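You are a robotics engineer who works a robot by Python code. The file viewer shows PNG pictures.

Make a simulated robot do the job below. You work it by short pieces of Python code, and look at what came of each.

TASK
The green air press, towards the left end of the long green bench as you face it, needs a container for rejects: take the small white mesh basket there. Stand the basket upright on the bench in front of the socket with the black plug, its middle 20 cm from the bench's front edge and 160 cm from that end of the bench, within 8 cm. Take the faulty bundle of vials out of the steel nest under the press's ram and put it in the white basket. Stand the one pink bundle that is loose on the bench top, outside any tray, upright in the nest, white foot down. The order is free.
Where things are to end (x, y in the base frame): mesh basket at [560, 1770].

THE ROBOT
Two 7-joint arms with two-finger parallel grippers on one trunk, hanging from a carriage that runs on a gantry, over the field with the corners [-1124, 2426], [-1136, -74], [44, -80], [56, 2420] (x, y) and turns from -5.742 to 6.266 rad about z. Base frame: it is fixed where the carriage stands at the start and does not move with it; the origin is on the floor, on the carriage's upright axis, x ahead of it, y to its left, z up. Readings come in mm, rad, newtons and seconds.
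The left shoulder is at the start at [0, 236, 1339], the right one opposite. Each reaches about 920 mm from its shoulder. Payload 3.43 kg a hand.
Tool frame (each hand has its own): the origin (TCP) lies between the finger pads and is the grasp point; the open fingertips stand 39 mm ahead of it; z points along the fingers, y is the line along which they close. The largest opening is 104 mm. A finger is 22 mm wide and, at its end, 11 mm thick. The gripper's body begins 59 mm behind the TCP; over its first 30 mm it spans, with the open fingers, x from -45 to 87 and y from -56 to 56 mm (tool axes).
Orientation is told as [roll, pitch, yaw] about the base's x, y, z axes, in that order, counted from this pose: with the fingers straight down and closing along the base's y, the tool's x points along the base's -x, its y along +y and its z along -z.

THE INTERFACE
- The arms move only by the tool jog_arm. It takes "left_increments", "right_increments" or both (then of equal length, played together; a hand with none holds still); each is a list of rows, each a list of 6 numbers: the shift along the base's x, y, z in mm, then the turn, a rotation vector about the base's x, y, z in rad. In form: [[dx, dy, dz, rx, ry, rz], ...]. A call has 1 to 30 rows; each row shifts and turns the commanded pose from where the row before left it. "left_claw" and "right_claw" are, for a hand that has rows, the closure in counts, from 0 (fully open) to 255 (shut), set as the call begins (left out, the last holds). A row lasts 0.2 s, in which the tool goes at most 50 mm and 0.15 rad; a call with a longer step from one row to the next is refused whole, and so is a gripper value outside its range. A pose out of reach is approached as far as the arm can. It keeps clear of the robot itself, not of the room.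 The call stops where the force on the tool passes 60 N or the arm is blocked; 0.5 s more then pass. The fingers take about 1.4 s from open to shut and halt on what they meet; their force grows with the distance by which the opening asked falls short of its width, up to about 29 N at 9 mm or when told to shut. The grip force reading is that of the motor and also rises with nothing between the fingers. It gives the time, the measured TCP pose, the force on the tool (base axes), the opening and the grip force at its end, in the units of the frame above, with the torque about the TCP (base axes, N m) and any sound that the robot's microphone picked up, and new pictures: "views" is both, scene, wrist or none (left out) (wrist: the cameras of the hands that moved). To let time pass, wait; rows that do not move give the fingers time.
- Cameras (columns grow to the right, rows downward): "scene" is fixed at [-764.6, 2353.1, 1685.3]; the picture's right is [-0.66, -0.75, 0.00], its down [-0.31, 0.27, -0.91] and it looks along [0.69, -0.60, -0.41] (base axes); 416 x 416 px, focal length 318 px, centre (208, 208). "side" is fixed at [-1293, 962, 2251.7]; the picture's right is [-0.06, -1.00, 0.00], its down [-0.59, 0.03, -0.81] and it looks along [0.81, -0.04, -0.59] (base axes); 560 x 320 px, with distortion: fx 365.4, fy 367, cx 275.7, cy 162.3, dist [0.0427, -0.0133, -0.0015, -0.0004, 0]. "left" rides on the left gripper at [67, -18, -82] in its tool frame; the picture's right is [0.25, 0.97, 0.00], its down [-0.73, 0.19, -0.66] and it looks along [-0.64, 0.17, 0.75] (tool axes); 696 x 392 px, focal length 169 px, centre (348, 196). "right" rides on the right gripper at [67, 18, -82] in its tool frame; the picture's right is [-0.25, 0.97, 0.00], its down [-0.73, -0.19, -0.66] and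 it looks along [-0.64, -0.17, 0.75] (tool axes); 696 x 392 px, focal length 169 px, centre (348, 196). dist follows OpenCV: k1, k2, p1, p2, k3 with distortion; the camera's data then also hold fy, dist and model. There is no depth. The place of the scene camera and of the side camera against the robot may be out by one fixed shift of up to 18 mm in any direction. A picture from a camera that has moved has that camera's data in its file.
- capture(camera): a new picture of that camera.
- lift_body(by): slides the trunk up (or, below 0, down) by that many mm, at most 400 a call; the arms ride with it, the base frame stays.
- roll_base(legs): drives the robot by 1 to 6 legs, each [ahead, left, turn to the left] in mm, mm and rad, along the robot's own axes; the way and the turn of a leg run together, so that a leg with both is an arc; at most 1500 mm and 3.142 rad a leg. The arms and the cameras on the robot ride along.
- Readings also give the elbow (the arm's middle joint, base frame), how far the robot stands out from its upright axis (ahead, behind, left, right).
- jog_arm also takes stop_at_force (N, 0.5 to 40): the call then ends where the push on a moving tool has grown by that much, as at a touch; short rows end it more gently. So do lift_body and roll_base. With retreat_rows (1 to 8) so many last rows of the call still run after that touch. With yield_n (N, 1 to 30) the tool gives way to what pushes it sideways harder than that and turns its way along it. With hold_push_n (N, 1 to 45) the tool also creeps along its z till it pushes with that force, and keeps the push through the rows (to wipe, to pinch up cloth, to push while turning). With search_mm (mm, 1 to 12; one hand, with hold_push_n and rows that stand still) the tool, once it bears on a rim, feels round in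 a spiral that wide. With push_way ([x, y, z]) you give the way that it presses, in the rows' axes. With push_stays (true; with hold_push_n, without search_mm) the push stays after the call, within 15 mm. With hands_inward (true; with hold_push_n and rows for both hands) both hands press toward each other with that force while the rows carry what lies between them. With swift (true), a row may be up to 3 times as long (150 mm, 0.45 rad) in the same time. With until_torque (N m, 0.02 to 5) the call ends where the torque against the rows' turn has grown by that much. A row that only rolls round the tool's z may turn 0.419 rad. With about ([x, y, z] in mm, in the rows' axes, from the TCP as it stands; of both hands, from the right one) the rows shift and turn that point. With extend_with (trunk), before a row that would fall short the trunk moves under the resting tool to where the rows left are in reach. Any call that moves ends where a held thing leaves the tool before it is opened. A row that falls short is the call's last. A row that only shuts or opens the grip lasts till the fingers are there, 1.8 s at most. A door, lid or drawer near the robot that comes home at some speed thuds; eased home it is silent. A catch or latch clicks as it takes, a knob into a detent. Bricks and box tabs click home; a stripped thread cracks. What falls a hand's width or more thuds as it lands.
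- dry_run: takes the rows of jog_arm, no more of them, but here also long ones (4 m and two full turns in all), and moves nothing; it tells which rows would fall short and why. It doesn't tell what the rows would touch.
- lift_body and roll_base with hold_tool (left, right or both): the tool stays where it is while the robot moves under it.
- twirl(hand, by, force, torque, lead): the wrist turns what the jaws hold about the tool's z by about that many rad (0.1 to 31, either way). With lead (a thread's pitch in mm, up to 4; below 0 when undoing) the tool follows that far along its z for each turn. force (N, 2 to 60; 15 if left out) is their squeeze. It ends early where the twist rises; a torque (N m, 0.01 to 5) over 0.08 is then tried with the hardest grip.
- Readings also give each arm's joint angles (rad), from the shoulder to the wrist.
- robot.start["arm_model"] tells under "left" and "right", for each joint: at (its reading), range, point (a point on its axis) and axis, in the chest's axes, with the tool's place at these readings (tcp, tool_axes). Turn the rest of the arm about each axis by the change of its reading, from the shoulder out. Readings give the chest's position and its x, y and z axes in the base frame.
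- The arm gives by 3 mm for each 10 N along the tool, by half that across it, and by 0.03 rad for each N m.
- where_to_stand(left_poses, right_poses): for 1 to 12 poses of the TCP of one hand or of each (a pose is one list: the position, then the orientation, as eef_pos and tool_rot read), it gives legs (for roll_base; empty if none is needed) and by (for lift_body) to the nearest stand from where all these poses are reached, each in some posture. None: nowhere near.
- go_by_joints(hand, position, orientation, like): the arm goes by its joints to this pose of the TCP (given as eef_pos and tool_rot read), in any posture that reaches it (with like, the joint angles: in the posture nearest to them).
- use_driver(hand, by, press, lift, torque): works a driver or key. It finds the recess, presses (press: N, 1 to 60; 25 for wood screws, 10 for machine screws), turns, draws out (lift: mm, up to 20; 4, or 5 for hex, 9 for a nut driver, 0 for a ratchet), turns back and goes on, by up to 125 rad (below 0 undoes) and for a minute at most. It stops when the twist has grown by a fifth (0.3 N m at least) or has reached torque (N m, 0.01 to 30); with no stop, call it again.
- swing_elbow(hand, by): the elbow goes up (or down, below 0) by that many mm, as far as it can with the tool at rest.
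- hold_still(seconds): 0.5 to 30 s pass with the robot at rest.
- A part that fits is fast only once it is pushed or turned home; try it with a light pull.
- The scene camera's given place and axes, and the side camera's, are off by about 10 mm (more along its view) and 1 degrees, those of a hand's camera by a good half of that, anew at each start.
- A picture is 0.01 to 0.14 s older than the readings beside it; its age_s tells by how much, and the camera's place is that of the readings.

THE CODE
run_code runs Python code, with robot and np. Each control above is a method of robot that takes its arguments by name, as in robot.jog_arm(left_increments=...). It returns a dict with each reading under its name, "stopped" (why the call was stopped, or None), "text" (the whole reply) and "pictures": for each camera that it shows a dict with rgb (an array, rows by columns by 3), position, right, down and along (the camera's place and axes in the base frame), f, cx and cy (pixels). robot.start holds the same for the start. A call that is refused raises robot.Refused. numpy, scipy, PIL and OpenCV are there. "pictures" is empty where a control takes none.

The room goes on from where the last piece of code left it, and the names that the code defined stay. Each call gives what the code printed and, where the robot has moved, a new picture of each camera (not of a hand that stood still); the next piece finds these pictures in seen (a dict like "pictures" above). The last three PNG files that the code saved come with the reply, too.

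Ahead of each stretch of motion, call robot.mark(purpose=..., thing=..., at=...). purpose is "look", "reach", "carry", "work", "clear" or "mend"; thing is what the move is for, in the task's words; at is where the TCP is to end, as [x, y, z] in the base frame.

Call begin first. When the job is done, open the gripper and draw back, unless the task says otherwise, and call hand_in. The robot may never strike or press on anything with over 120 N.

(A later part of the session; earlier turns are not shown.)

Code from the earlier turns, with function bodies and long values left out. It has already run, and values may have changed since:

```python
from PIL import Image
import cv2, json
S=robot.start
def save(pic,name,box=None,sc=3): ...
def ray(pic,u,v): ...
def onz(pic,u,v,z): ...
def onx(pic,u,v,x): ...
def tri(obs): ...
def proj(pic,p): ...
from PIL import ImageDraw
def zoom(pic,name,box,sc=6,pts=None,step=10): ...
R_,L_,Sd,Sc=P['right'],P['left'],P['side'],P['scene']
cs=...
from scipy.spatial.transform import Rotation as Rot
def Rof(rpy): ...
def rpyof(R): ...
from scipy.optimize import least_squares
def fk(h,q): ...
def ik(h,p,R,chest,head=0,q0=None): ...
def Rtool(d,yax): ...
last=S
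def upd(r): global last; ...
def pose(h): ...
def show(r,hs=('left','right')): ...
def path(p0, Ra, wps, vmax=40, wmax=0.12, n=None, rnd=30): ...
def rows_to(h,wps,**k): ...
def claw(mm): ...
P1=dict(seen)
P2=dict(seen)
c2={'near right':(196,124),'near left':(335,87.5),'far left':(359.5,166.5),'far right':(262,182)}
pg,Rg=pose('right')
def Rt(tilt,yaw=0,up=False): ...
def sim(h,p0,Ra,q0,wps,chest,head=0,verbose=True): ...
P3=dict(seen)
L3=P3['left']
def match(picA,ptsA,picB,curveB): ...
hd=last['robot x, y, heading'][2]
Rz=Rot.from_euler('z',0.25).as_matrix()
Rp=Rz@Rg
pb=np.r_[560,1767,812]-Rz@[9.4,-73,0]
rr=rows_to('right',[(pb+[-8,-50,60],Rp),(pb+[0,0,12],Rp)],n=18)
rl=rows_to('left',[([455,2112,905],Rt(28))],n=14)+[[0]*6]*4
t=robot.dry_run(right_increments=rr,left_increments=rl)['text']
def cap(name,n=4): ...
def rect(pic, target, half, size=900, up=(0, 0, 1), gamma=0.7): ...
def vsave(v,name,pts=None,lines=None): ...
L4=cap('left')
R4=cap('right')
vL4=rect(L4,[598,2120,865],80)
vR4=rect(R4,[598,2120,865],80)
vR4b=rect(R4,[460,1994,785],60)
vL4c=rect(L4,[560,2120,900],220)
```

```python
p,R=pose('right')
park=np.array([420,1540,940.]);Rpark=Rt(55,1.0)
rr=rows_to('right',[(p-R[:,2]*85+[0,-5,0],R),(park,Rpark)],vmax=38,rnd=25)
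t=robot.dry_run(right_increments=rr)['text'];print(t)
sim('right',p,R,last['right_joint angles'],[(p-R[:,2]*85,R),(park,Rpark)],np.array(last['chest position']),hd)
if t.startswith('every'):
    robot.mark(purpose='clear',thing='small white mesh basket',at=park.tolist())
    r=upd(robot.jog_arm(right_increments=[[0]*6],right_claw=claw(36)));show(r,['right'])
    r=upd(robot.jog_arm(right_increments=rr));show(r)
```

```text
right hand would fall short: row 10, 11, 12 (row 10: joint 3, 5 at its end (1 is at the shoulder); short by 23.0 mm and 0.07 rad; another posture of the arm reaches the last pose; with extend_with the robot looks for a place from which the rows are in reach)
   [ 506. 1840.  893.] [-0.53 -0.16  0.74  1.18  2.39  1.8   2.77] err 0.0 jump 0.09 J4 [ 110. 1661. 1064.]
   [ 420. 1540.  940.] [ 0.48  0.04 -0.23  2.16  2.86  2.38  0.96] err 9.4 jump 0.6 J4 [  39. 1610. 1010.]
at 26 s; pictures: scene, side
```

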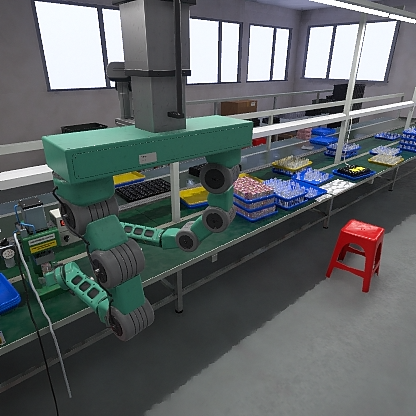

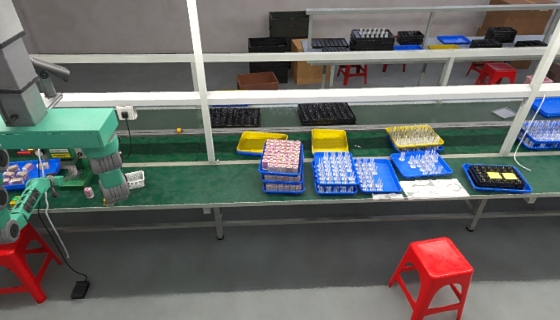

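```python
park=np.array([440,1500,950.]);Rpark=Rot.from_euler('z',0.5).as_matrix()@R
rr=rows_to('right',[(p-R[:,2]*85+[0,-5,0],R),(park,Rpark)],vmax=38,rnd=25)
t=robot.dry_run(right_increments=rr)['text'];print(t)
sim('right',p,R,last['right_joint angles'],[(p-R[:,2]*85,R),(park,Rpark)],np.array(last['chest position']),hd)
if t.startswith('every'):
    robot.mark(purpose='clear',thing='small white mesh basket',at=park.tolist())
    r=upd(robot.jog_arm(right_increments=[[0]*6],right_claw=claw(36)));show(r,['right'])
    r=upd(robot.jog_arm(right_increments=rr));show(r)
```

```text
every row is in reach
   [ 506. 1840.  893.] [-0.53 -0.16  0.74  1.18  2.39  1.8   2.77] err 0.0 jump 0.09 J4 [ 110. 1661. 1064.]
   [ 440. 1500.  950.] [ 0.37 -0.6   1.    1.49  2.69  2.03  1.31] err 0.0 jump 0.18 J4 [  35. 1613. 1070.]
stopped None clock 26.9 base [34.3, 1851.8, -0.013] chest [31.9, 1851.1, 1337.9]
right [532.5, 1836.8, 811.3] [-0.135, -0.295, 0.331] F [-0.9, 0.6, 0.0] M [0.0, 0.01, 0.0] open 35.7 0.1 q [-0.499, -0.009, 0.567, 0.997, 2.506, 1.534, 2.894] elb [131.6, 1670.9, 1060.4]
stopped None clock 30.2 base [34.3, 1851.8, -0.013] chest [32.8, 1849.8, 1337.2]
left [457.1, 2113.5, 903.2] [0.004, -1.08, -0.005] F [0.0, 0.3, -0.6] M [0.03, 0.02, 0.0] open 103.8 0.1 q [0.133, -0.752, 0.333, 1.95, 0.372, -0.538, -0.131] elb [-105.8, 2072.4, 1057.7]
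right [440.2, 1496.2, 950.5] [-0.131, -0.296, 0.833] F [-0.2, 0.1, 0.7] M [0.01, -0.01, 0.03] open 35.7 0.0 q [0.375, -0.586, 0.99, 1.491, 2.686, 2.042, 1.302] elb [33.1, 1609.3, 1071.3]
at 30 s; pictures: scene, right, side
```

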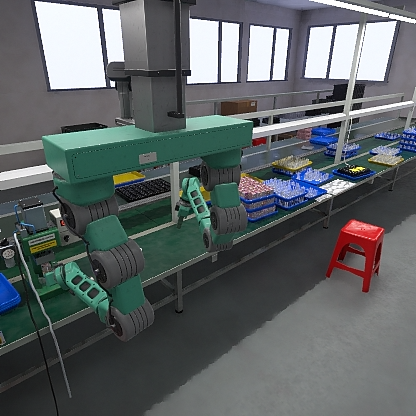

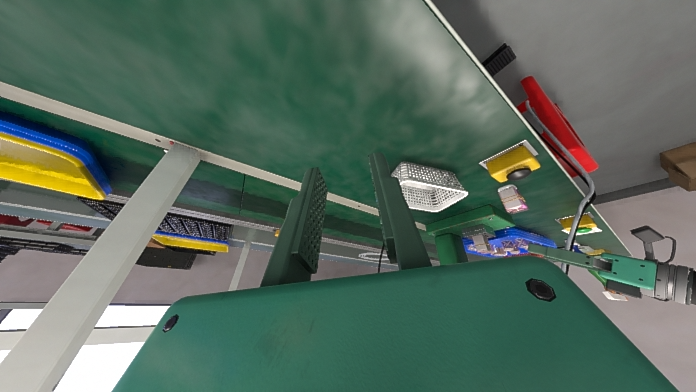

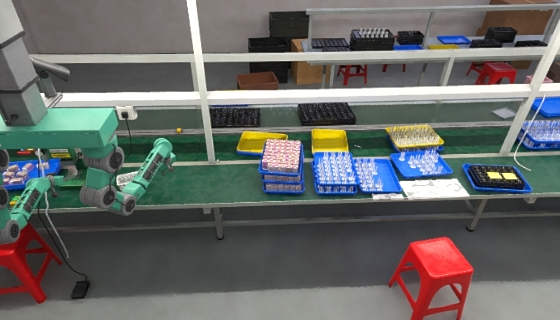

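```python
R5=cap('right');L5=cap('left')
pl,Rl=pose('left')
def box_lines(p,R,xs,ys,zs):
    c=[[p+R@np.array([x,y,z]) for z in zs] for x in xs for y in ys];L=[(a[0],a[1]) for a in c]
    for k in (0,1):
        for i,j in ((0,1),(1,3),(3,2),(2,0)): L.append((c[i][k],c[j][k]))
    return L
v5=rect(R5,[470,2110,860],230,size=1100);vsave(v5,'a.png',pts=[pl,pl+Rl@[0,-52,39],pl+Rl@[67,-18,-82],[580,2089,819],[648,2089,819]],lines=box_lines(pl,Rl,(-45,87),(-56,56),(-59,-89)))
v5b=rect(R5,[460,1994,785],60);vsave(v5b,'b.png')
v5c=rect(R5,[560,1770,785],130);vsave(v5c,'c.png')
print('head',[onx(vL4c,u,v,550) for u,v in [(310,312),(590,306)]])
print('label',tri([(L3,449,283),(vL4c,550,269)]),tri([(L3,457,300),(vL4c,549,212)]))
print('ram',tri([(L3,433,252),(vL4c,520,441)]),tri([(L3,438,267),(vL4c,520,376)]))
print('base',[onz(vL4c,u,v,750) for u,v in [(245,825),(490,843)]])
```

```text
head [array([ 550.   , 2188.871,  968.601]), array([ 550.   , 2053.818,  965.319])]
label (array([ 557.4, 2072.1,  989.9]), [2.3, 2.3]) (array([ 555.6, 2072. , 1017.8]), [2.0, 2.0])
ram (array([ 582.5, 2087.9,  910. ]), [4.7, 4.7]) (array([ 584.3, 2086.7,  945. ]), [3.6, 3.6])
base [array([ 522.139, 2196.669,  750.   ]), array([ 524.02 , 2101.067,  750.   ])]
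at 30 s; pictures: a.png, b.png, c.png
```

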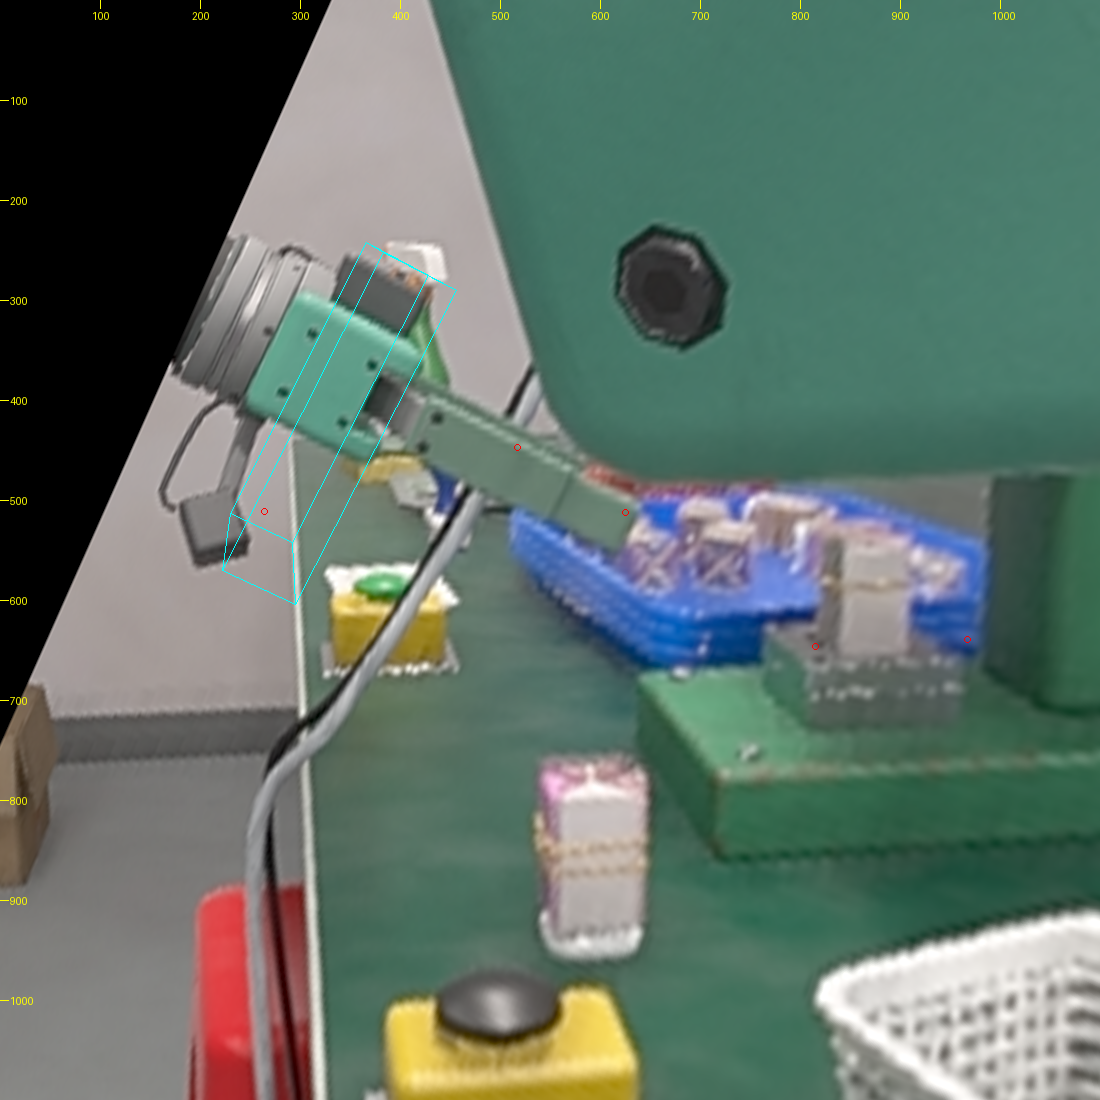

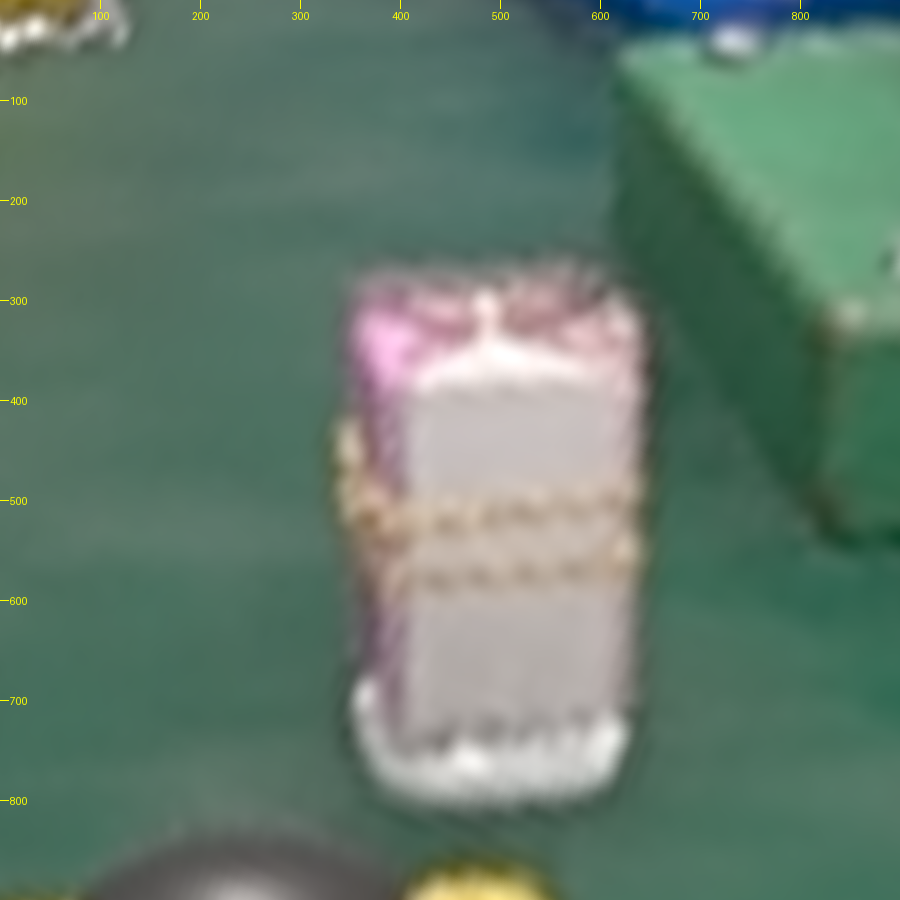

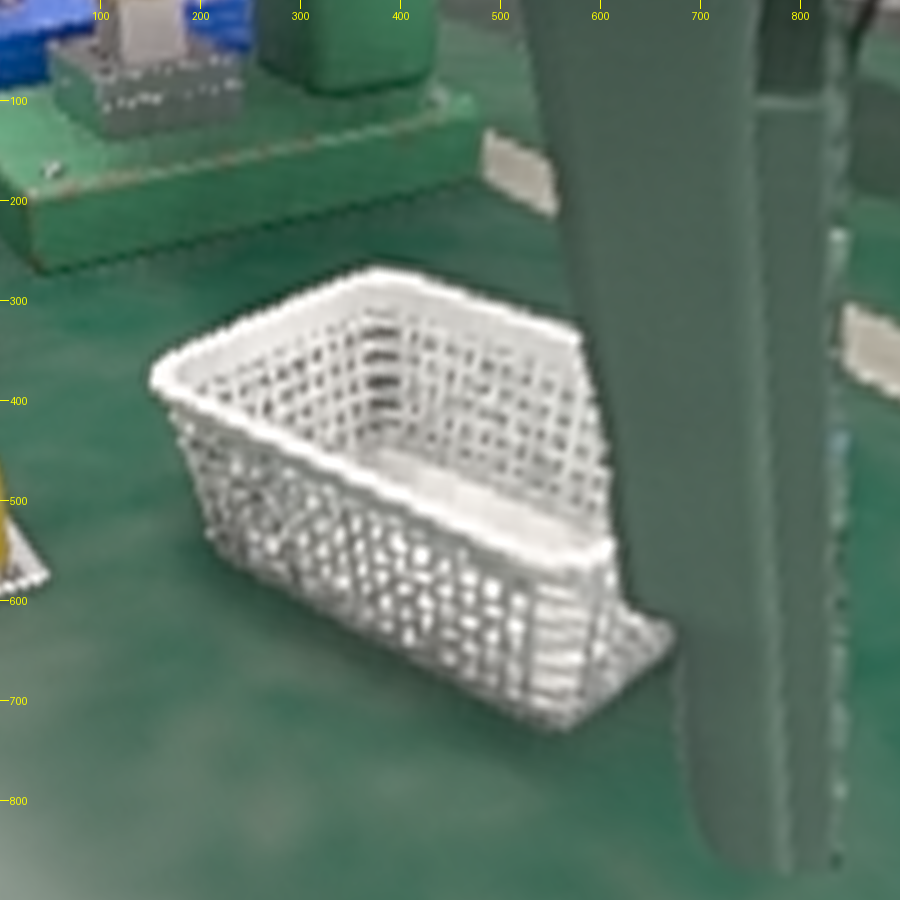

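```python
RN=Rt(28,-0.005)
robot.mark(purpose='reach',thing='faulty bundle of vials',at=[597,2124,855])
r=upd(robot.jog_arm(left_increments=rows_to('left',[([543,2123,860],RN)],vmax=25),left_claw=claw(64)));show(r,['left'])
L6=cap('left');p6,R6=pose('left')
vL6=rect(L6,[598,2123,855],70,size=1000);vsave(vL6,'a.png',pts=[p6+R6@[x,y,39] for x in (-11,11) for y in (-last['left_opening']/2,last['left_opening']/2)]+[[580,2089,819],[581,2161,819]])
```

```text
stopped None clock 31.9 base [34.3, 1851.8, -0.013] chest [32.7, 1849.9, 1337.2]
left [541.6, 2124.6, 860.0] [0.004, -1.08, -0.005] F [0.2, -0.2, 0.1] M [0.03, 0.0, 0.02] open 64.0 0.0 q [0.131, -0.443, 0.311, 1.627, 0.375, -0.497, -0.157] elb [-19.3, 2079.4, 1028.8]
at 32 s; pictures: scene, left, side, a.png
```

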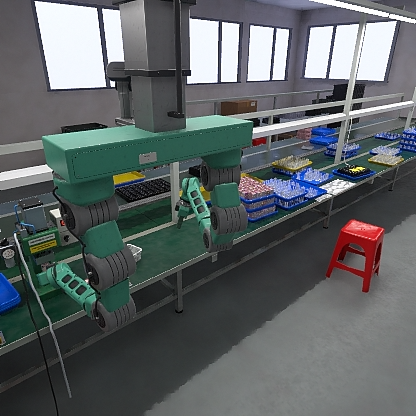

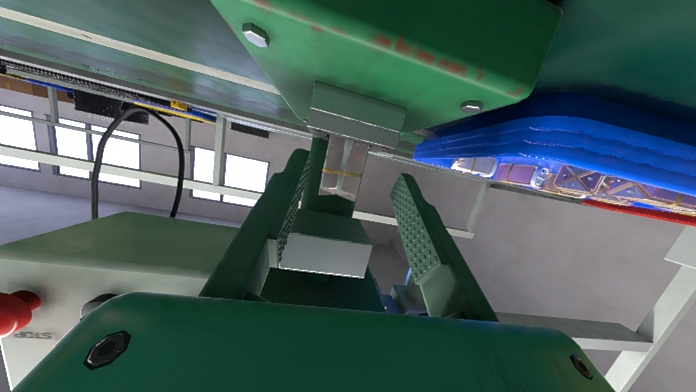

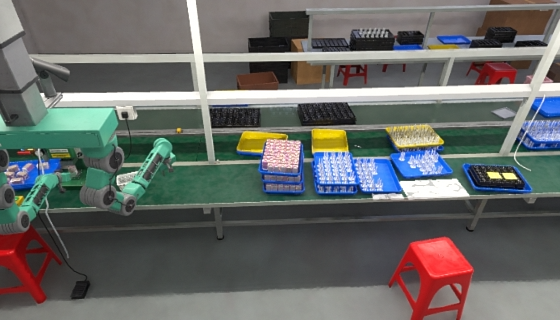

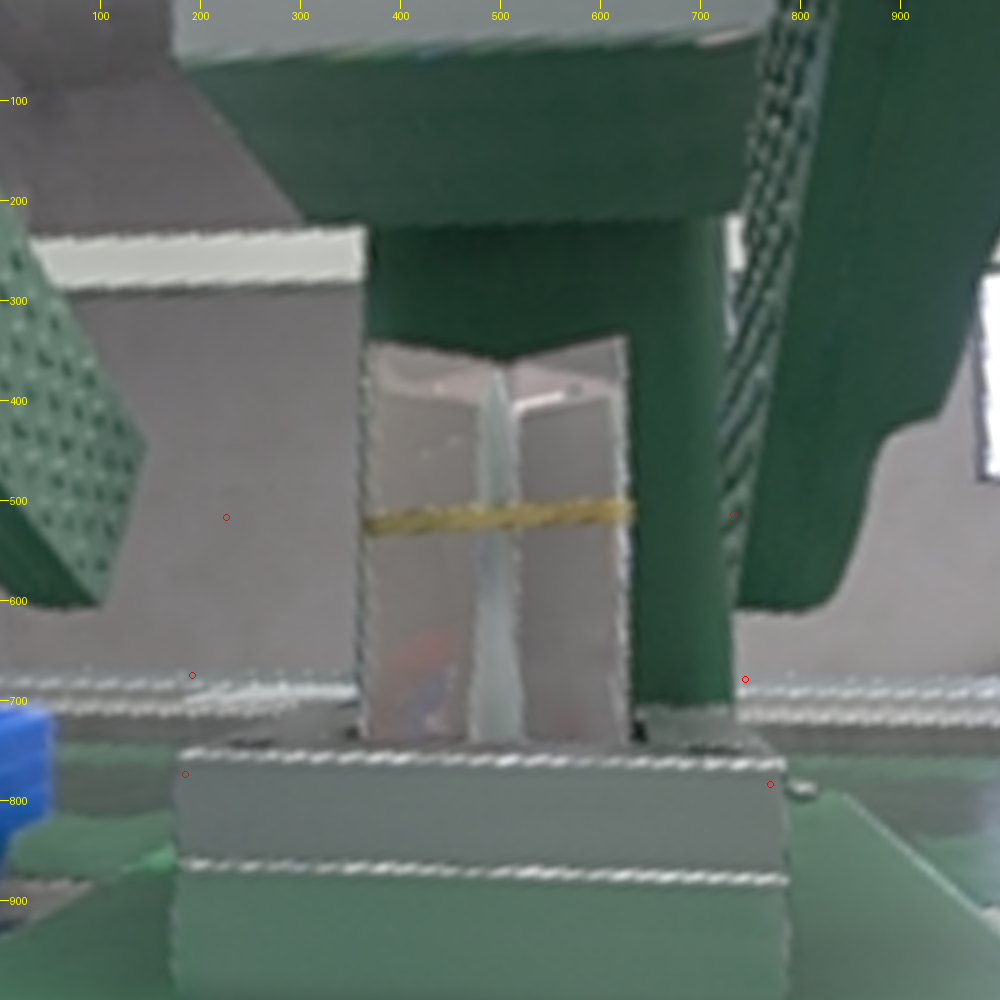

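```python
def tool_ray(pic,p,R,u,v):
    o,d=ray(pic,u,v);return R.T@(o-p),R.T@d
def on_tool_y(pic,p,R,u,v,y):
    o,d=tool_ray(pic,p,R,u,v);return o+d*(y-o[1])/d[1]
def on_tool_z(pic,p,R,u,v,z):
    o,d=tool_ray(pic,p,R,u,v);return o+d*(z-o[2])/d[2]
for z in (39,30,20):
    print(z,'open104',[on_tool_z(vL4c,pl,Rl,u,v,z).round(1) for u,v in [(270,435),(247,497),(603,435),(616,498)]])
    print(z,'open64',[on_tool_z(vL6,p6,R6,u,v,z).round(1) for u,v in [(145,440),(98,605),(718,435),(738,608)]])
R6c=cap('right')
v=rect(R6c,[540,2110,850],130,size=1100);vsave(v,'a.png',pts=[p6+R6@[0,-40,0],p6+R6@[0,-40,39],p6+R6@[67,-18,-82],[580,2089,819],[648,2089,819]])
```

```text
39 open104 [array([-18.2,  66.4,  39. ]), array([ 7.1, 67.1, 39. ]), array([-16.6, -51.7,  39. ]), array([  6.9, -52.4,  39. ])]
39 open64 [array([-23.7,  45.7,  39. ]), array([ 1.7, 46. , 39. ]), array([-23.2, -30.8,  39. ]), array([  2. , -31.8,  39. ])]
30 open104 [array([-11.9,  60.3,  30. ]), array([11.6, 61. , 30. ]), array([-10.3, -49.1,  30. ]), array([ 11.4, -49.7,  30. ])]
30 open64 [array([-16.9,  41. ,  30. ]), array([ 6.6, 41.2, 30. ]), array([-16.4, -29.9,  30. ]), array([  6.8, -30.7,  30. ])]
20 open104 [array([-4.8, 53.6, 20. ]), array([16.6, 54.1, 20. ]), array([ -3.4, -46.2,  20. ]), array([ 16.4, -46.8,  20. ])]
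20 open64 [array([-9.4, 35.7, 20. ]), array([12. , 35.9, 20. ]), array([ -9. , -28.8,  20. ]), array([ 12.2, -29.6,  20. ])]
at 32 s; pictures: a.png
```

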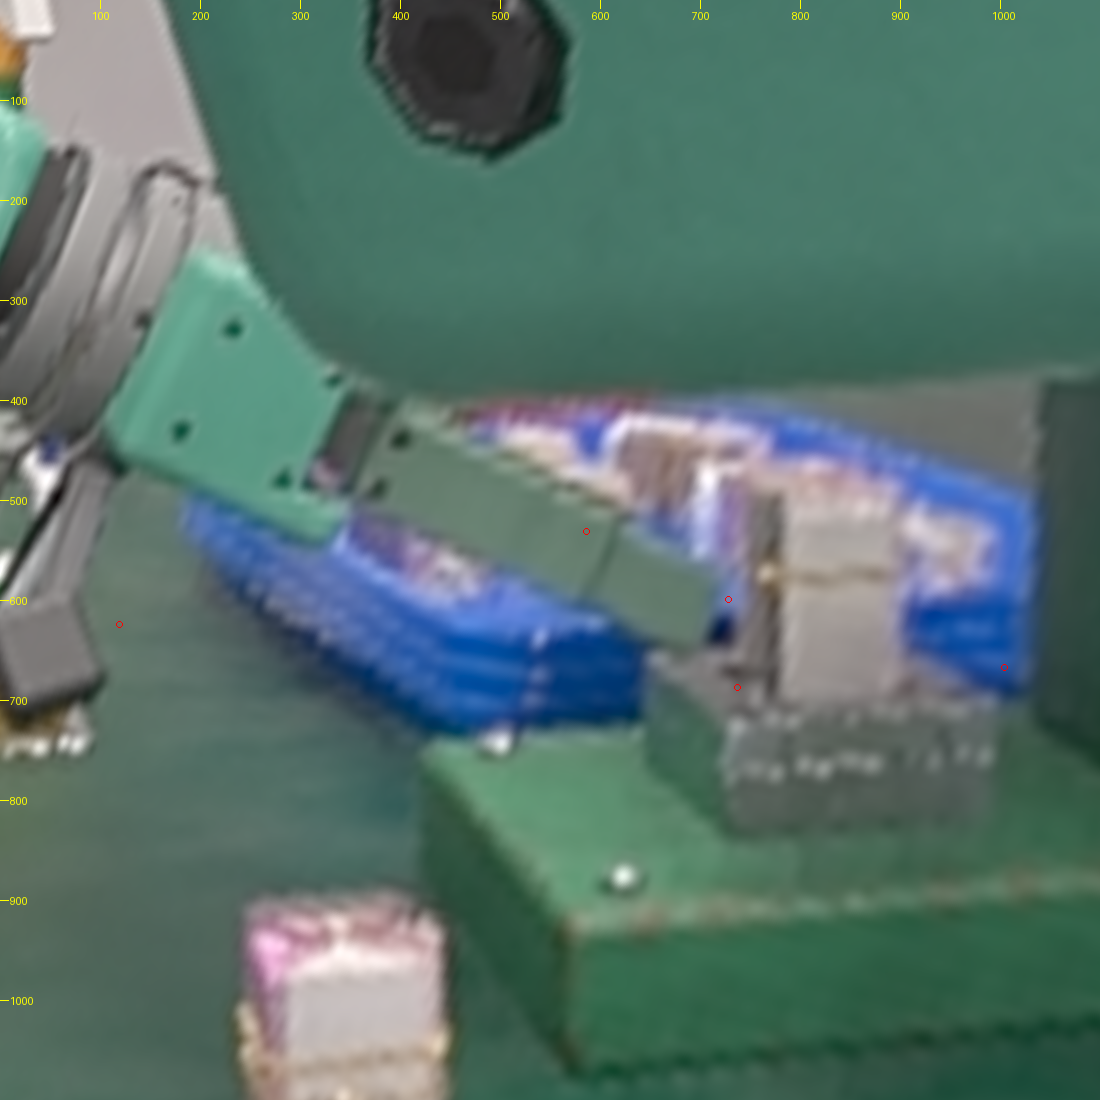

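```python
print(vL4['f'],vL6['f'],L6['position'])
for nm,a,b in [('nest top FL',(203,720),(178,753)),('nest top FR',(628,733),(786,765)),('nest mid FL',(204,795),(178,862)),('nest mid FR',(626,809),(789,881)),('bun FL',(327,389),(367,340)),('bun FR',(538,388),(627,335)),('ram L',(178,195),(175,63))]:
    print(nm,tri([(vL4,*a),(vL6,*b)]))
print('screwR',tri([(L4,312,51.5),(L6,256,36)]),tri([(R4,630.5,196.5),(v,622,876)]))
print('screwL',tri([(L4,425.5,88),(L6,471,107)]))
print('nest FR right cams',tri([(vR4,444,750),(v,727,712)]),tri([(vR4,784,720),(v,994,700)]))
zoom(L4,'a.png',(100,0,560,320),3,step=20);zoom(L6,'b.png',(140,0,600,320),3,step=20)
```

```text
1399.25558054542 1152.8164269673268 [ 438.2 2106.8  839.2]
nest top FL (array([ 568.2, 2157.2,  823.2]), [0.1, 0.1])
nest top FR (array([ 566.6, 2089.1,  823.1]), [0.2, 0.2])
nest mid FL (array([ 569.1, 2157.3,  810.7]), [0.2, 0.2])
nest mid FR (array([ 565.3, 2089.3,  811.4]), [0.3, 0.3])
bun FL (array([ 588.9, 2140.3,  876. ]), [0.1, 0.1])
bun FR (array([ 590.9, 2104.7,  876.3]), [0.5, 0.5])
ram L (array([ 570.7, 2160.9,  907.3]), [0.0, 0.0])
screwR (array([ 533.2, 2065.6,  795.6]), [0.2, 0.2]) (array([ 538.8, 2047.2,  792.7]), [2.5, 2.5])
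screwL (array([ 535.7, 2181.8,  794.3]), [0.4, 0.4])
nest FR right cams (array([ 570.3, 2070.4,  820.3]), [1.6, 1.6]) (array([ 638.5, 2075.5,  817.7]), [2.5, 2.5])
at 32 s; pictures: a.png, b.png
```

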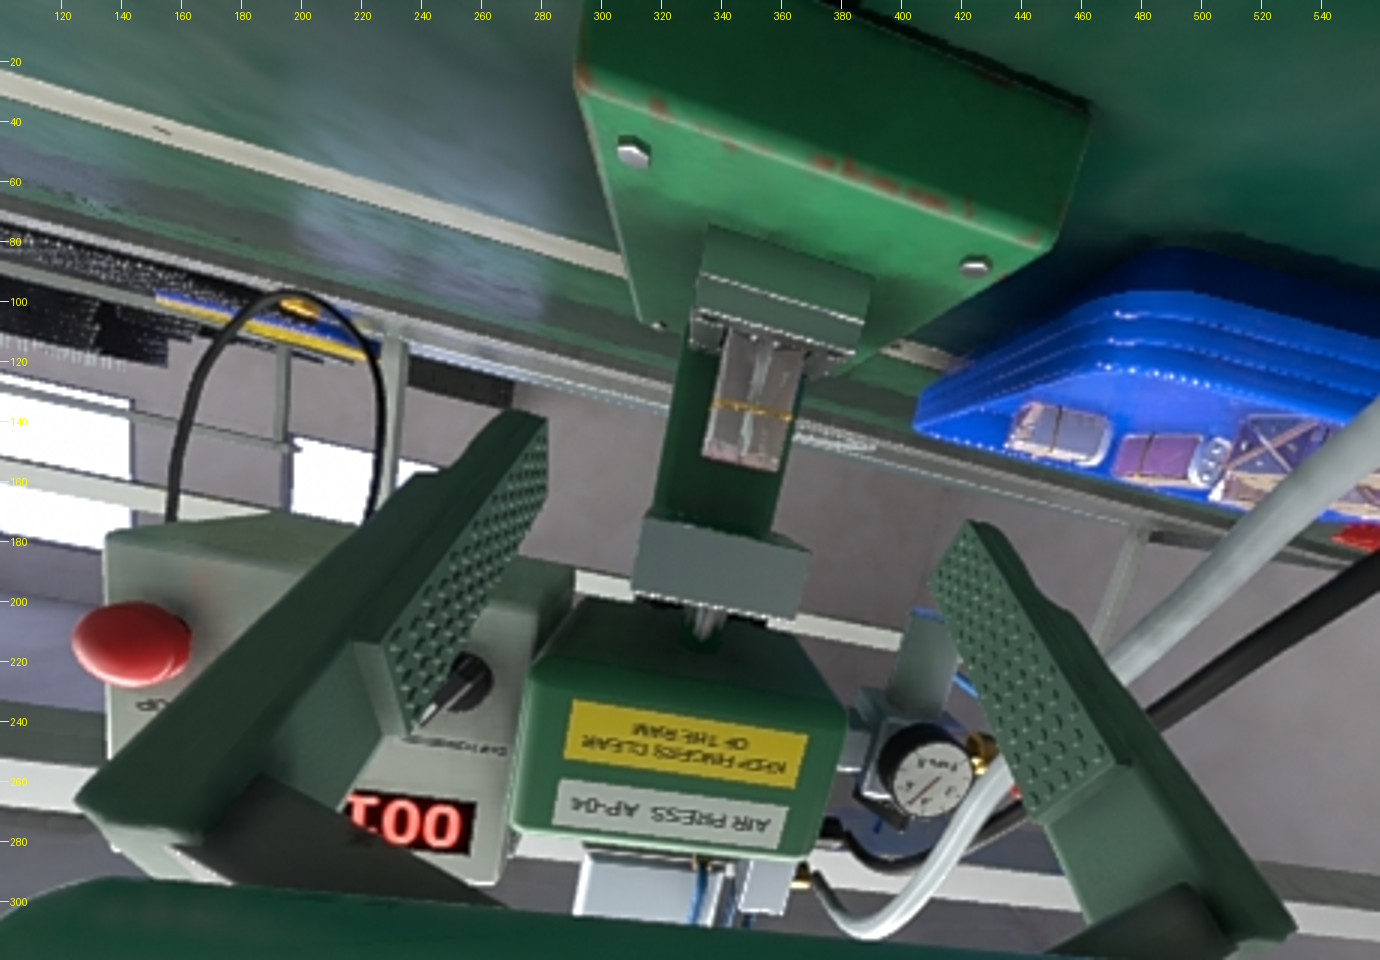

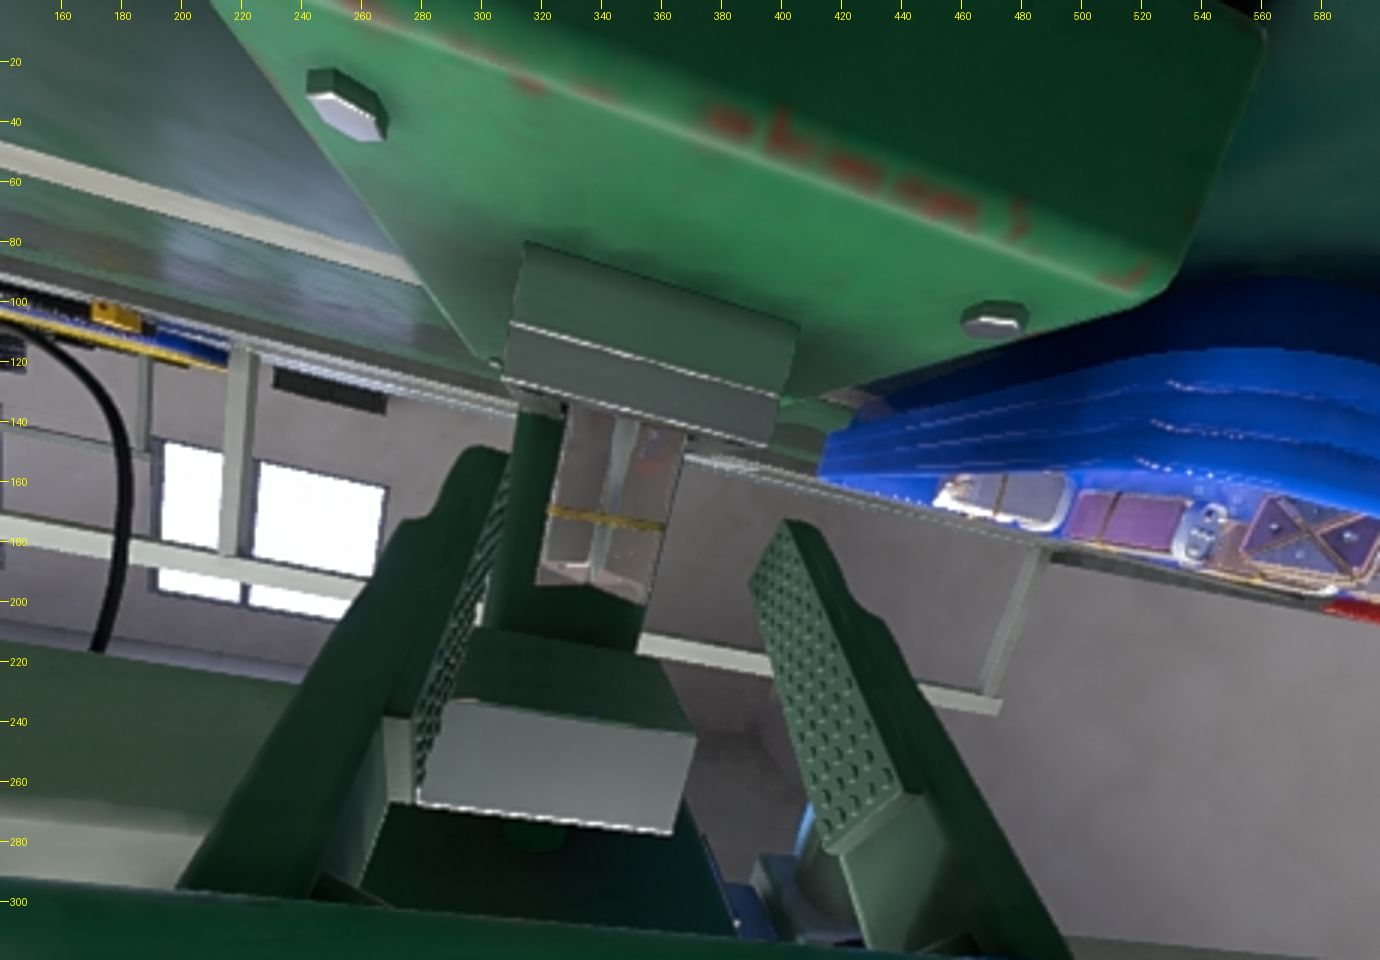

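```python
zoom(R4,'a.png',(440,120,696,330),5,step=20);zoom(P1['right'],'b.png',(180,110,560,310),4,step=20);zoom(L3,'c.png',(120,90,560,330),3.5,step=20)
```

```text
at 32 s; pictures: a.png, b.png, c.png
```

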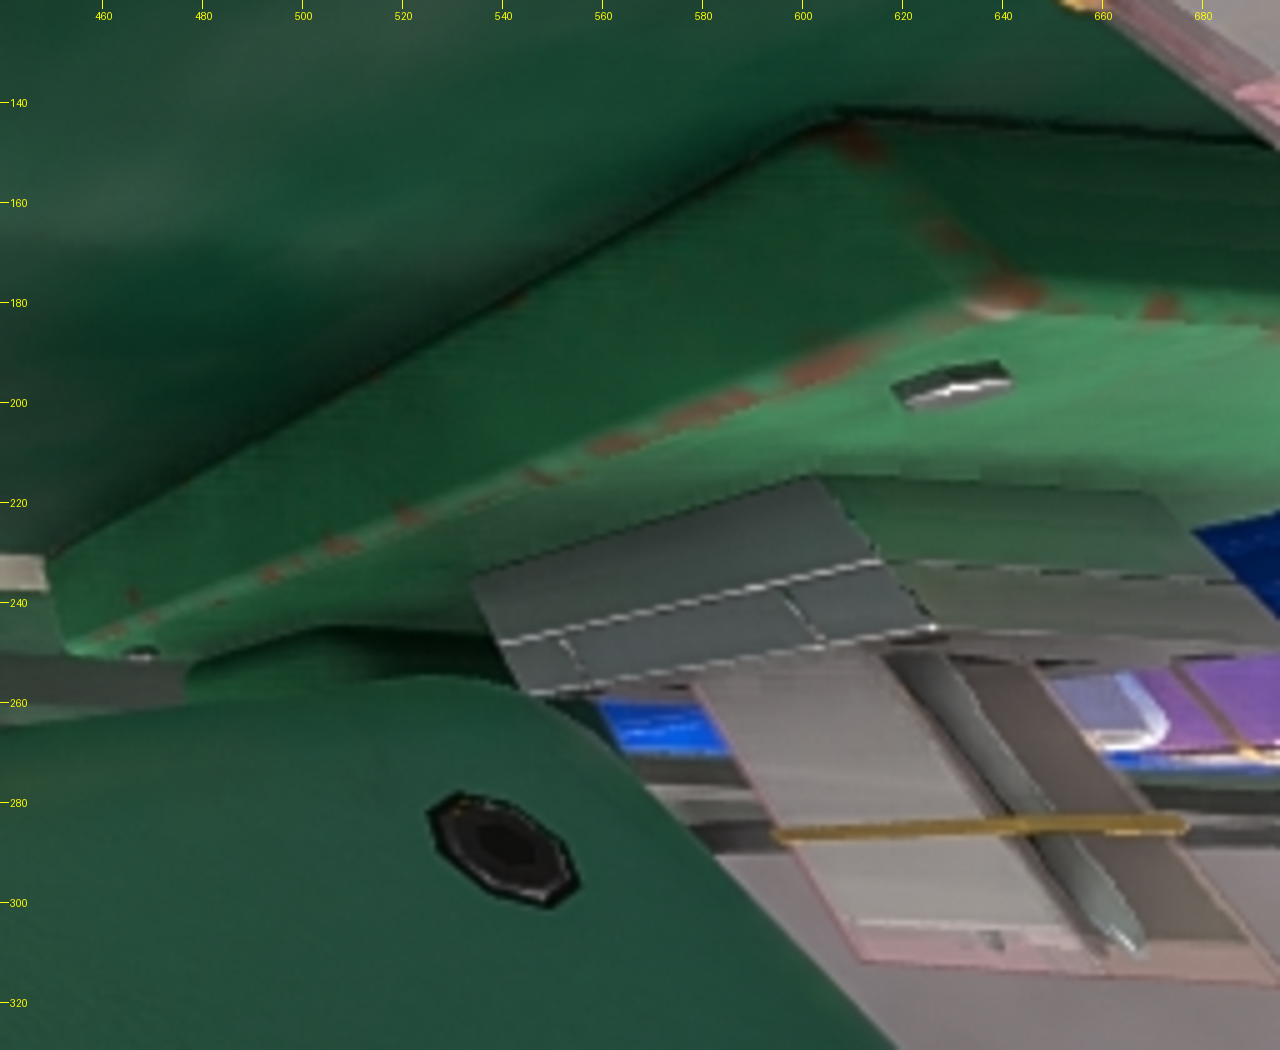

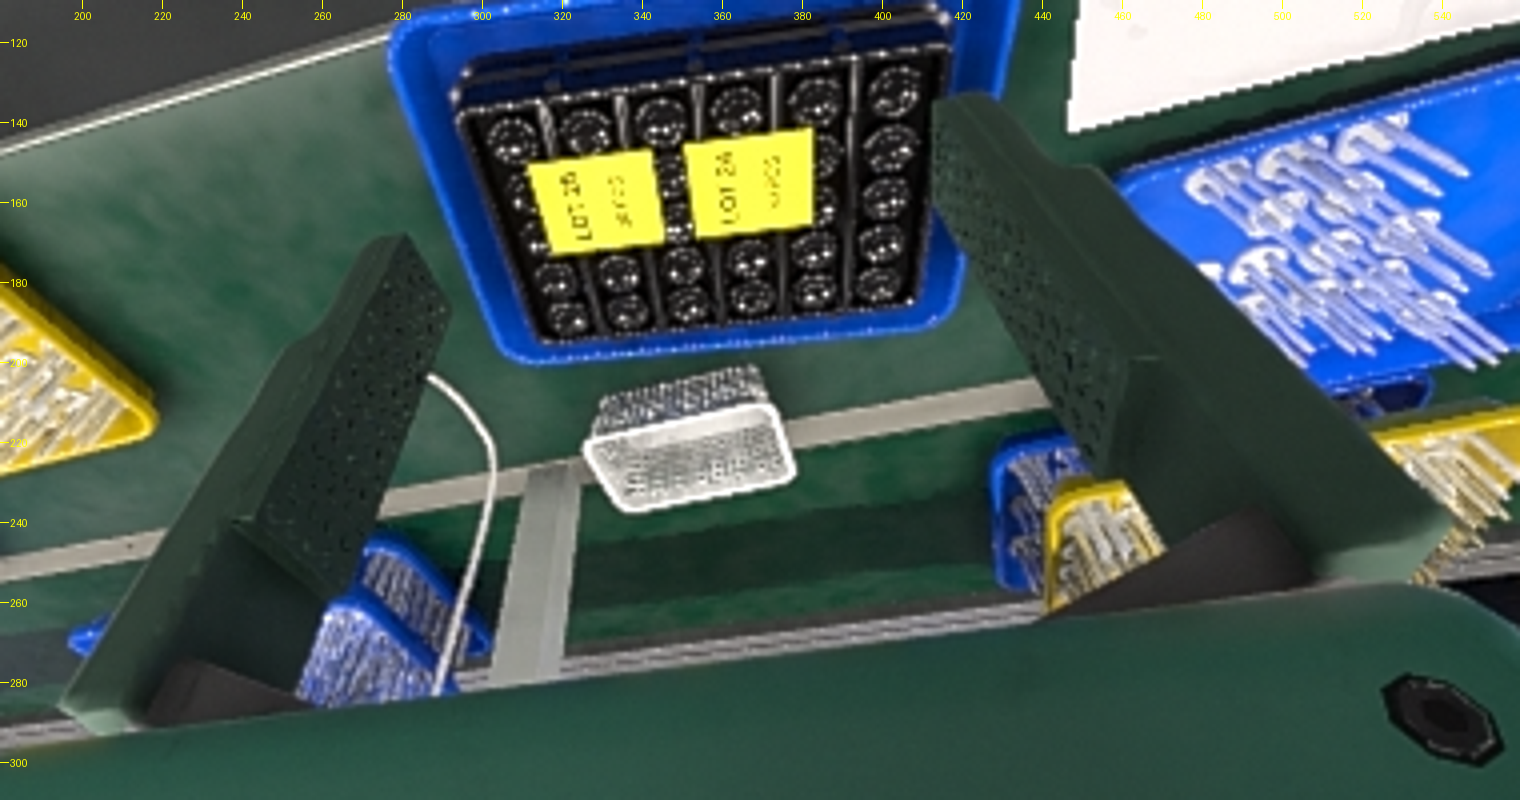

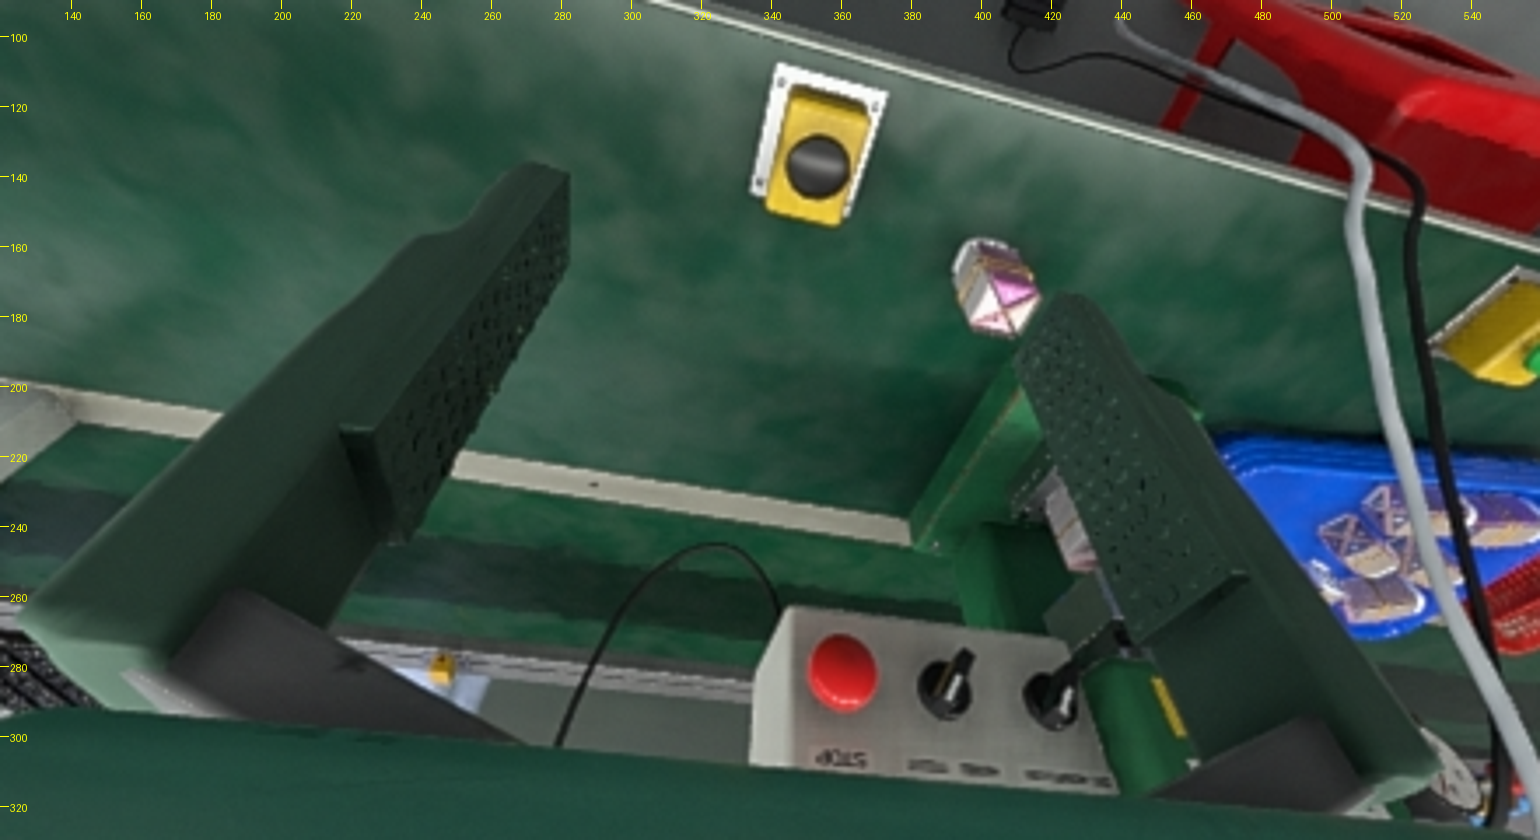

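```python
def vv(vp,pic,u,w):
    o,d=ray(vp,u,w);return tuple(proj(pic,o+d*300))
z4=lambda X,Y:(100+X/3,Y/3); z6=lambda X,Y:(140+X/3,Y/3); zr=lambda X,Y:(440+X/5,120+Y/5); z3=lambda X,Y:(320+X/6,140+Y/6)
zs=lambda X,Y:(10+X/10,190+Y/10); zd=lambda X,Y:(30+X/10,110+Y/10)
vR6=v
IM={'L0':(L_,'left'),'R0':(R_,'right'),'R2':(P2['right'],'right'),'L3':(L3,'left'),'R3':(P3['right'],'right'),'L4':(L4,'left'),'L6':(L6,'left'),'R4':(R4,'right'),'R6':(R6c,'right'),'Sc':(Sc,'scene'),'Sd':(Sd,'side')}
F={
'screwR':{'L4':z4(634,154),'L6':z6(347,116),'R4':zr(957,394),'R6':vv(vR6,R6c,622,876),'Sc':zs(580,908),'Sd':zd(515,732)},
'screwL':{'L4':z4(976,269),'L6':z6(995,326),'R6':vv(vR6,R6c,500,742)},
'screwB':{'L4':z4(659,326),'L6':z6(495,365),'R4':zr(143,657),'L3':z3(404,634),'Sc':zs(442,724),'Sd':zd(626,549)},
'ramBR':{'L4':z4(642,519),'L6':z6(451,699),'L3':z3(680,676)},
'ramBL':{'L4':z4(810,550),'L6':z6(696,736)},
'ramTL':{'L4':z4(798,620),'L6':z6(672,833)},
'labBR':{'L4':z4(570,701),'L3':z3(776,862),'Sc':zs(470,552),'Sd':zd(408,468)},
'labTR':{'L4':z4(563,759),'L3':z3(820,964),'Sc':zs(460,497),'Sd':zd(393,433)},
'nbFR':{'L4':z4(707,225),'L6':z6(526,241),'R4':zr(815,475),'R6':vv(vR6,R6c,730,836)},
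'nbFL':{'L4':z4(872,275),'L6':z6(799,326),'R4':zr(1155,492)},
'nmFR':{'L4':vv(vL4,L4,626,809),'L6':vv(vL6,L6,789,881),'R4':zr(880,562)},
'nmFL':{'L4':vv(vL4,L4,204,795),'L6':vv(vL6,L6,176,862),'R4':zr(1240,582)},
'ntFR':{'L4':vv(vL4,L4,628,733),'L6':vv(vL6,L6,787,765),'R4':zr(933,627),'R6':vv(vR6,R6c,727,712)},
'ntFL':{'L4':vv(vL4,L4,203,720),'L6':vv(vL6,L6,178,753),'R4':vv(vR4,R4,272,697)},
'ntBR':{'L4':vv(vL4,L4,617,641),'L6':vv(vL6,L6,730,706),'R4':zr(526,693),'R6':vv(vR6,R6c,994,700)},
'bFR':{'L4':vv(vL4,L4,538,391),'L6':vv(vL6,L6,627,335),'R4':zr(1108,974)},
'bFL':{'L4':vv(vL4,L4,327,392),'L6':vv(vL6,L6,367,340),'R4':zr(1283,985)},
'boxc':{'L4':z4(107,534),'L3':z3(155,738),'Sc':zs(868,443),'Sd':zd(755,477)},
'red':{'L4':z4(125,645),'L3':z3(245,853),'Sc':zs(817,404),'Sd':zd(689,440)},
'dot':{'L4':z4(162,130),'L3':(120+594/3.5,90+484/3.5),'R3':(492.8,140.5)},
'loose':{'L3':z3(520,226),'R6':vv(v5b,R5,487,315),'Sc':zs(793,895),'Sd':zd(577,790)},
}
for k in cs: F['bk'+k]={'R0':tuple(np.array(cs[k][0])+.5),'L0':tuple(np.array(cs[k][1])+.5),'Sd':tuple(np.array(cs[k][2])+.5),'R2':tuple(np.array(c2[k])+.5)}
F['paper1']={'R0':(415,93),'L0':(161,54)};F['paper2']={'R0':(646,22),'L0':(382.5,112)}
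TIPS={'left':(L4,[((-1,1),vv(vL4c,L4,270,435)),((1,1),vv(vL4c,L4,247,497)),((-1,-1),vv(vL4c,L4,603,435)),((1,-1),vv(vL4c,L4,616,498))]),
      'right':(None,[((1,-1),(281.3,168.5)),((-1,-1),(293,187)),((1,1),(413.5,135.5)),((-1,1),(412.5,162))])}
def nomcam(h):
    s=1 if h=='left' else -1
    pic,R=(L_,Rof(S['left_tool_rot'])) if h=='left' else (R_,Rof(S['right_tool_rot']))
    return dict(position=np.array([67,-18*s,-82.]),right=R.T@pic['right'],down=R.T@pic['down'],along=R.T@pic['along'],f=pic['f'],cx=348,cy=196)
def corr(pic,e):
    A=np.c_[pic['right'],pic['down'],pic['along']];B=A@Rot.from_rotvec(e[3:6]).as_matrix();q=dict(pic)
    q.update(position=np.array(pic['position'])+A@e[:3],right=B[:,0],down=B[:,1],along=B[:,2]);return q
def BA(tipw=1.0):
    cams=['left','right','scene','side'];ims=list(IM);fs=list(F)
    x0=np.r_[np.zeros(24+6*len(ims)),10.5,54,39,np.concatenate([tri([(IM[i][0],*uv) for i,uv in F[k].items()])[0] for k in fs])]
    o=24+6*len(ims)
    def unpack(x): return {c:x[6*i:6*i+6] for i,c in enumerate(cams)},{c:x[24+6*i:30+6*i] for i,c in enumerate(ims)},x[o:o+3],{k:x[o+3+3*i:o+6+3*i] for i,k in enumerate(fs)}
    def res(x,pr=False):
        E,N,tp,X=unpack(x);r=[]
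        C={i:corr(IM[i][0],E[IM[i][1]]+N[i]) for i in ims}
        for c in cams: r+=list(E[c]/(np.array([4,4,7,.008,.008,.008]) if c in('left','right') else np.array([10,10,15,.015,.015,.015])))
        for i in ims: r+=list(N[i]/np.array([.7,.7,.7,.0015,.0015,.0015]))
        for k in fs:
            for i,uv in F[k].items():
                e=proj(C[i],X[k])-uv;r+=list(e/(1.5 if k.startswith(('bk','red','paper')) else .6))
                if pr and np.abs(e).max()>1.2: print(k,i,e)
        for h in TIPS:
            c=corr(nomcam(h),E[h])
            for (sx,sy),uv in TIPS[h][1]:
                e=proj(c,[sx*tp[0],sy*tp[1],tp[2]])-uv;r+=list(tipw*e/1.)
                if pr and np.abs(e).max()>1.2: print('tip',h,e)
        r+=list((tp-[10.5,53,39])/[1,5,5]);return np.array(r)
    s=least_squares(res,x0,loss='soft_l1',x_scale='jac');res(s.x,True);return unpack(s.x)
for w in (0,1):
    E,N,tp,X=BA(w);print('tipw',w,E,tp)
    for k in X: 
        if not k.startswith('bk'): print(' ',k,X[k].round(1))
```

```text
ramBR L4 [3.079 0.219]
tip left [ 0.058 -2.086]
tip left [-1.714 -1.122]
tip left [-2.185 -1.295]
tip left [-1.521 -1.438]
tip right [ 2.953 -0.448]
tip right [2.798 0.178]
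tip right [ 3.066 -0.088]
tip right [ 3.901 -1.747]
tipw 0 {'left': array([-1.721, -5.408,  9.496,  0.006, -0.003, -0.001]), 'right': array([-2.292, -2.742, -1.138, -0.01 ,  0.005,  0.007]), 'scene': array([-1.526, -3.71 , -3.688, -0.   , -0.002,  0.002]), 'side': array([ 0.967,  1.317,  6.191,  0.001, -0.   , -0.001])} [10.5 53.  39. ]
  screwR [ 544.7 2063.2  792.3]
  screwL [ 545.9 2180.3  792.1]
  screwB [ 736.2 2061.1  793.2]
  ramBR [ 581.8 2086.9  903.8]
  ramBL [ 577.5 2157.   901.8]
  ramTL [ 577.5 2158.3  934.2]
  labBR [ 557.2 2069.8  980.1]
  labTR [ 557.8 2070.5 1006.7]
  nbFR [ 577.8 2087.6  790.3]
  nbFL [ 576.4 2153.7  790.9]
  nmFR [ 577.6 2087.1  807.4]
  nmFL [ 576.9 2154.5  807.9]
  ntFR [ 577.4 2087.1  819.5]
  ntFL [ 576.8 2154.6  820. ]
  ntBR [ 644.9 2086.5  819.8]
  bFR [ 595.8 2103.1  871.4]
  bFL [ 598.5 2138.1  871.8]
  boxc [ 581.3 1887.4  952.8]
  red [ 564.8 1908.1  989.4]
  dot [ 777.  1738.1  750.3]
  loose [ 465.  1991.2  809.8]
  paper1 [ 344.9 -319.4  744.4]
  paper2 [335.6  62.4 750.4]
ramBR L4 [3.129 0.229]
tipw 1 {'left': array([-2.755, -5.399,  9.355,  0.006, -0.001, -0.003]), 'right': array([ 0.332, -2.264, -0.988, -0.011,  0.004,  0.005]), 'scene': array([-1.825, -3.8  , -2.737,  0.001, -0.002, -0.001]), 'side': array([ 1.252,  1.023,  7.864,  0.001, -0.   , -0.002])} [10.686 52.186 36.964]
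  screwR [ 543.7 2062.5  793.1]
  screwL [ 544.8 2178.7  792.5]
  screwB [ 733.4 2060.7  794.1]
  ramBR [ 580.9 2086.3  903.9]
  ramBL [ 576.7 2156.1  901.6]
  ramTL [ 576.7 2157.5  934. ]
  labBR [ 556.7 2069.5  980. ]
  labTR [ 557.3 2070.3 1006.5]
  nbFR [ 576.4 2086.7  791. ]
  nbFL [ 575.2 2152.3  791.4]
  nmFR [ 576.3 2086.4  808. ]
  nmFL [ 575.7 2153.2  808.3]
  ntFR [ 576.  2086.3  820. ]
  ntFL [ 575.6 2153.3  820.3]
  ntBR [ 642.9 2085.9  820.3]
  bFR [ 594.3 2102.4  871.3]
  bFL [ 597.  2137.1  871.6]
  boxc [ 581.1 1887.3  953.2]
  red [ 564.7 1908.   989.6]
  dot [ 776.2 1738.4  751.6]
  loose [ 464.  1990.3  810.5]
  paper1 [ 345.5 -318.4  746.7]
  paper2 [335.7  61.2 751.6]
at 32 s; pictures: none, as the robot has not moved
```

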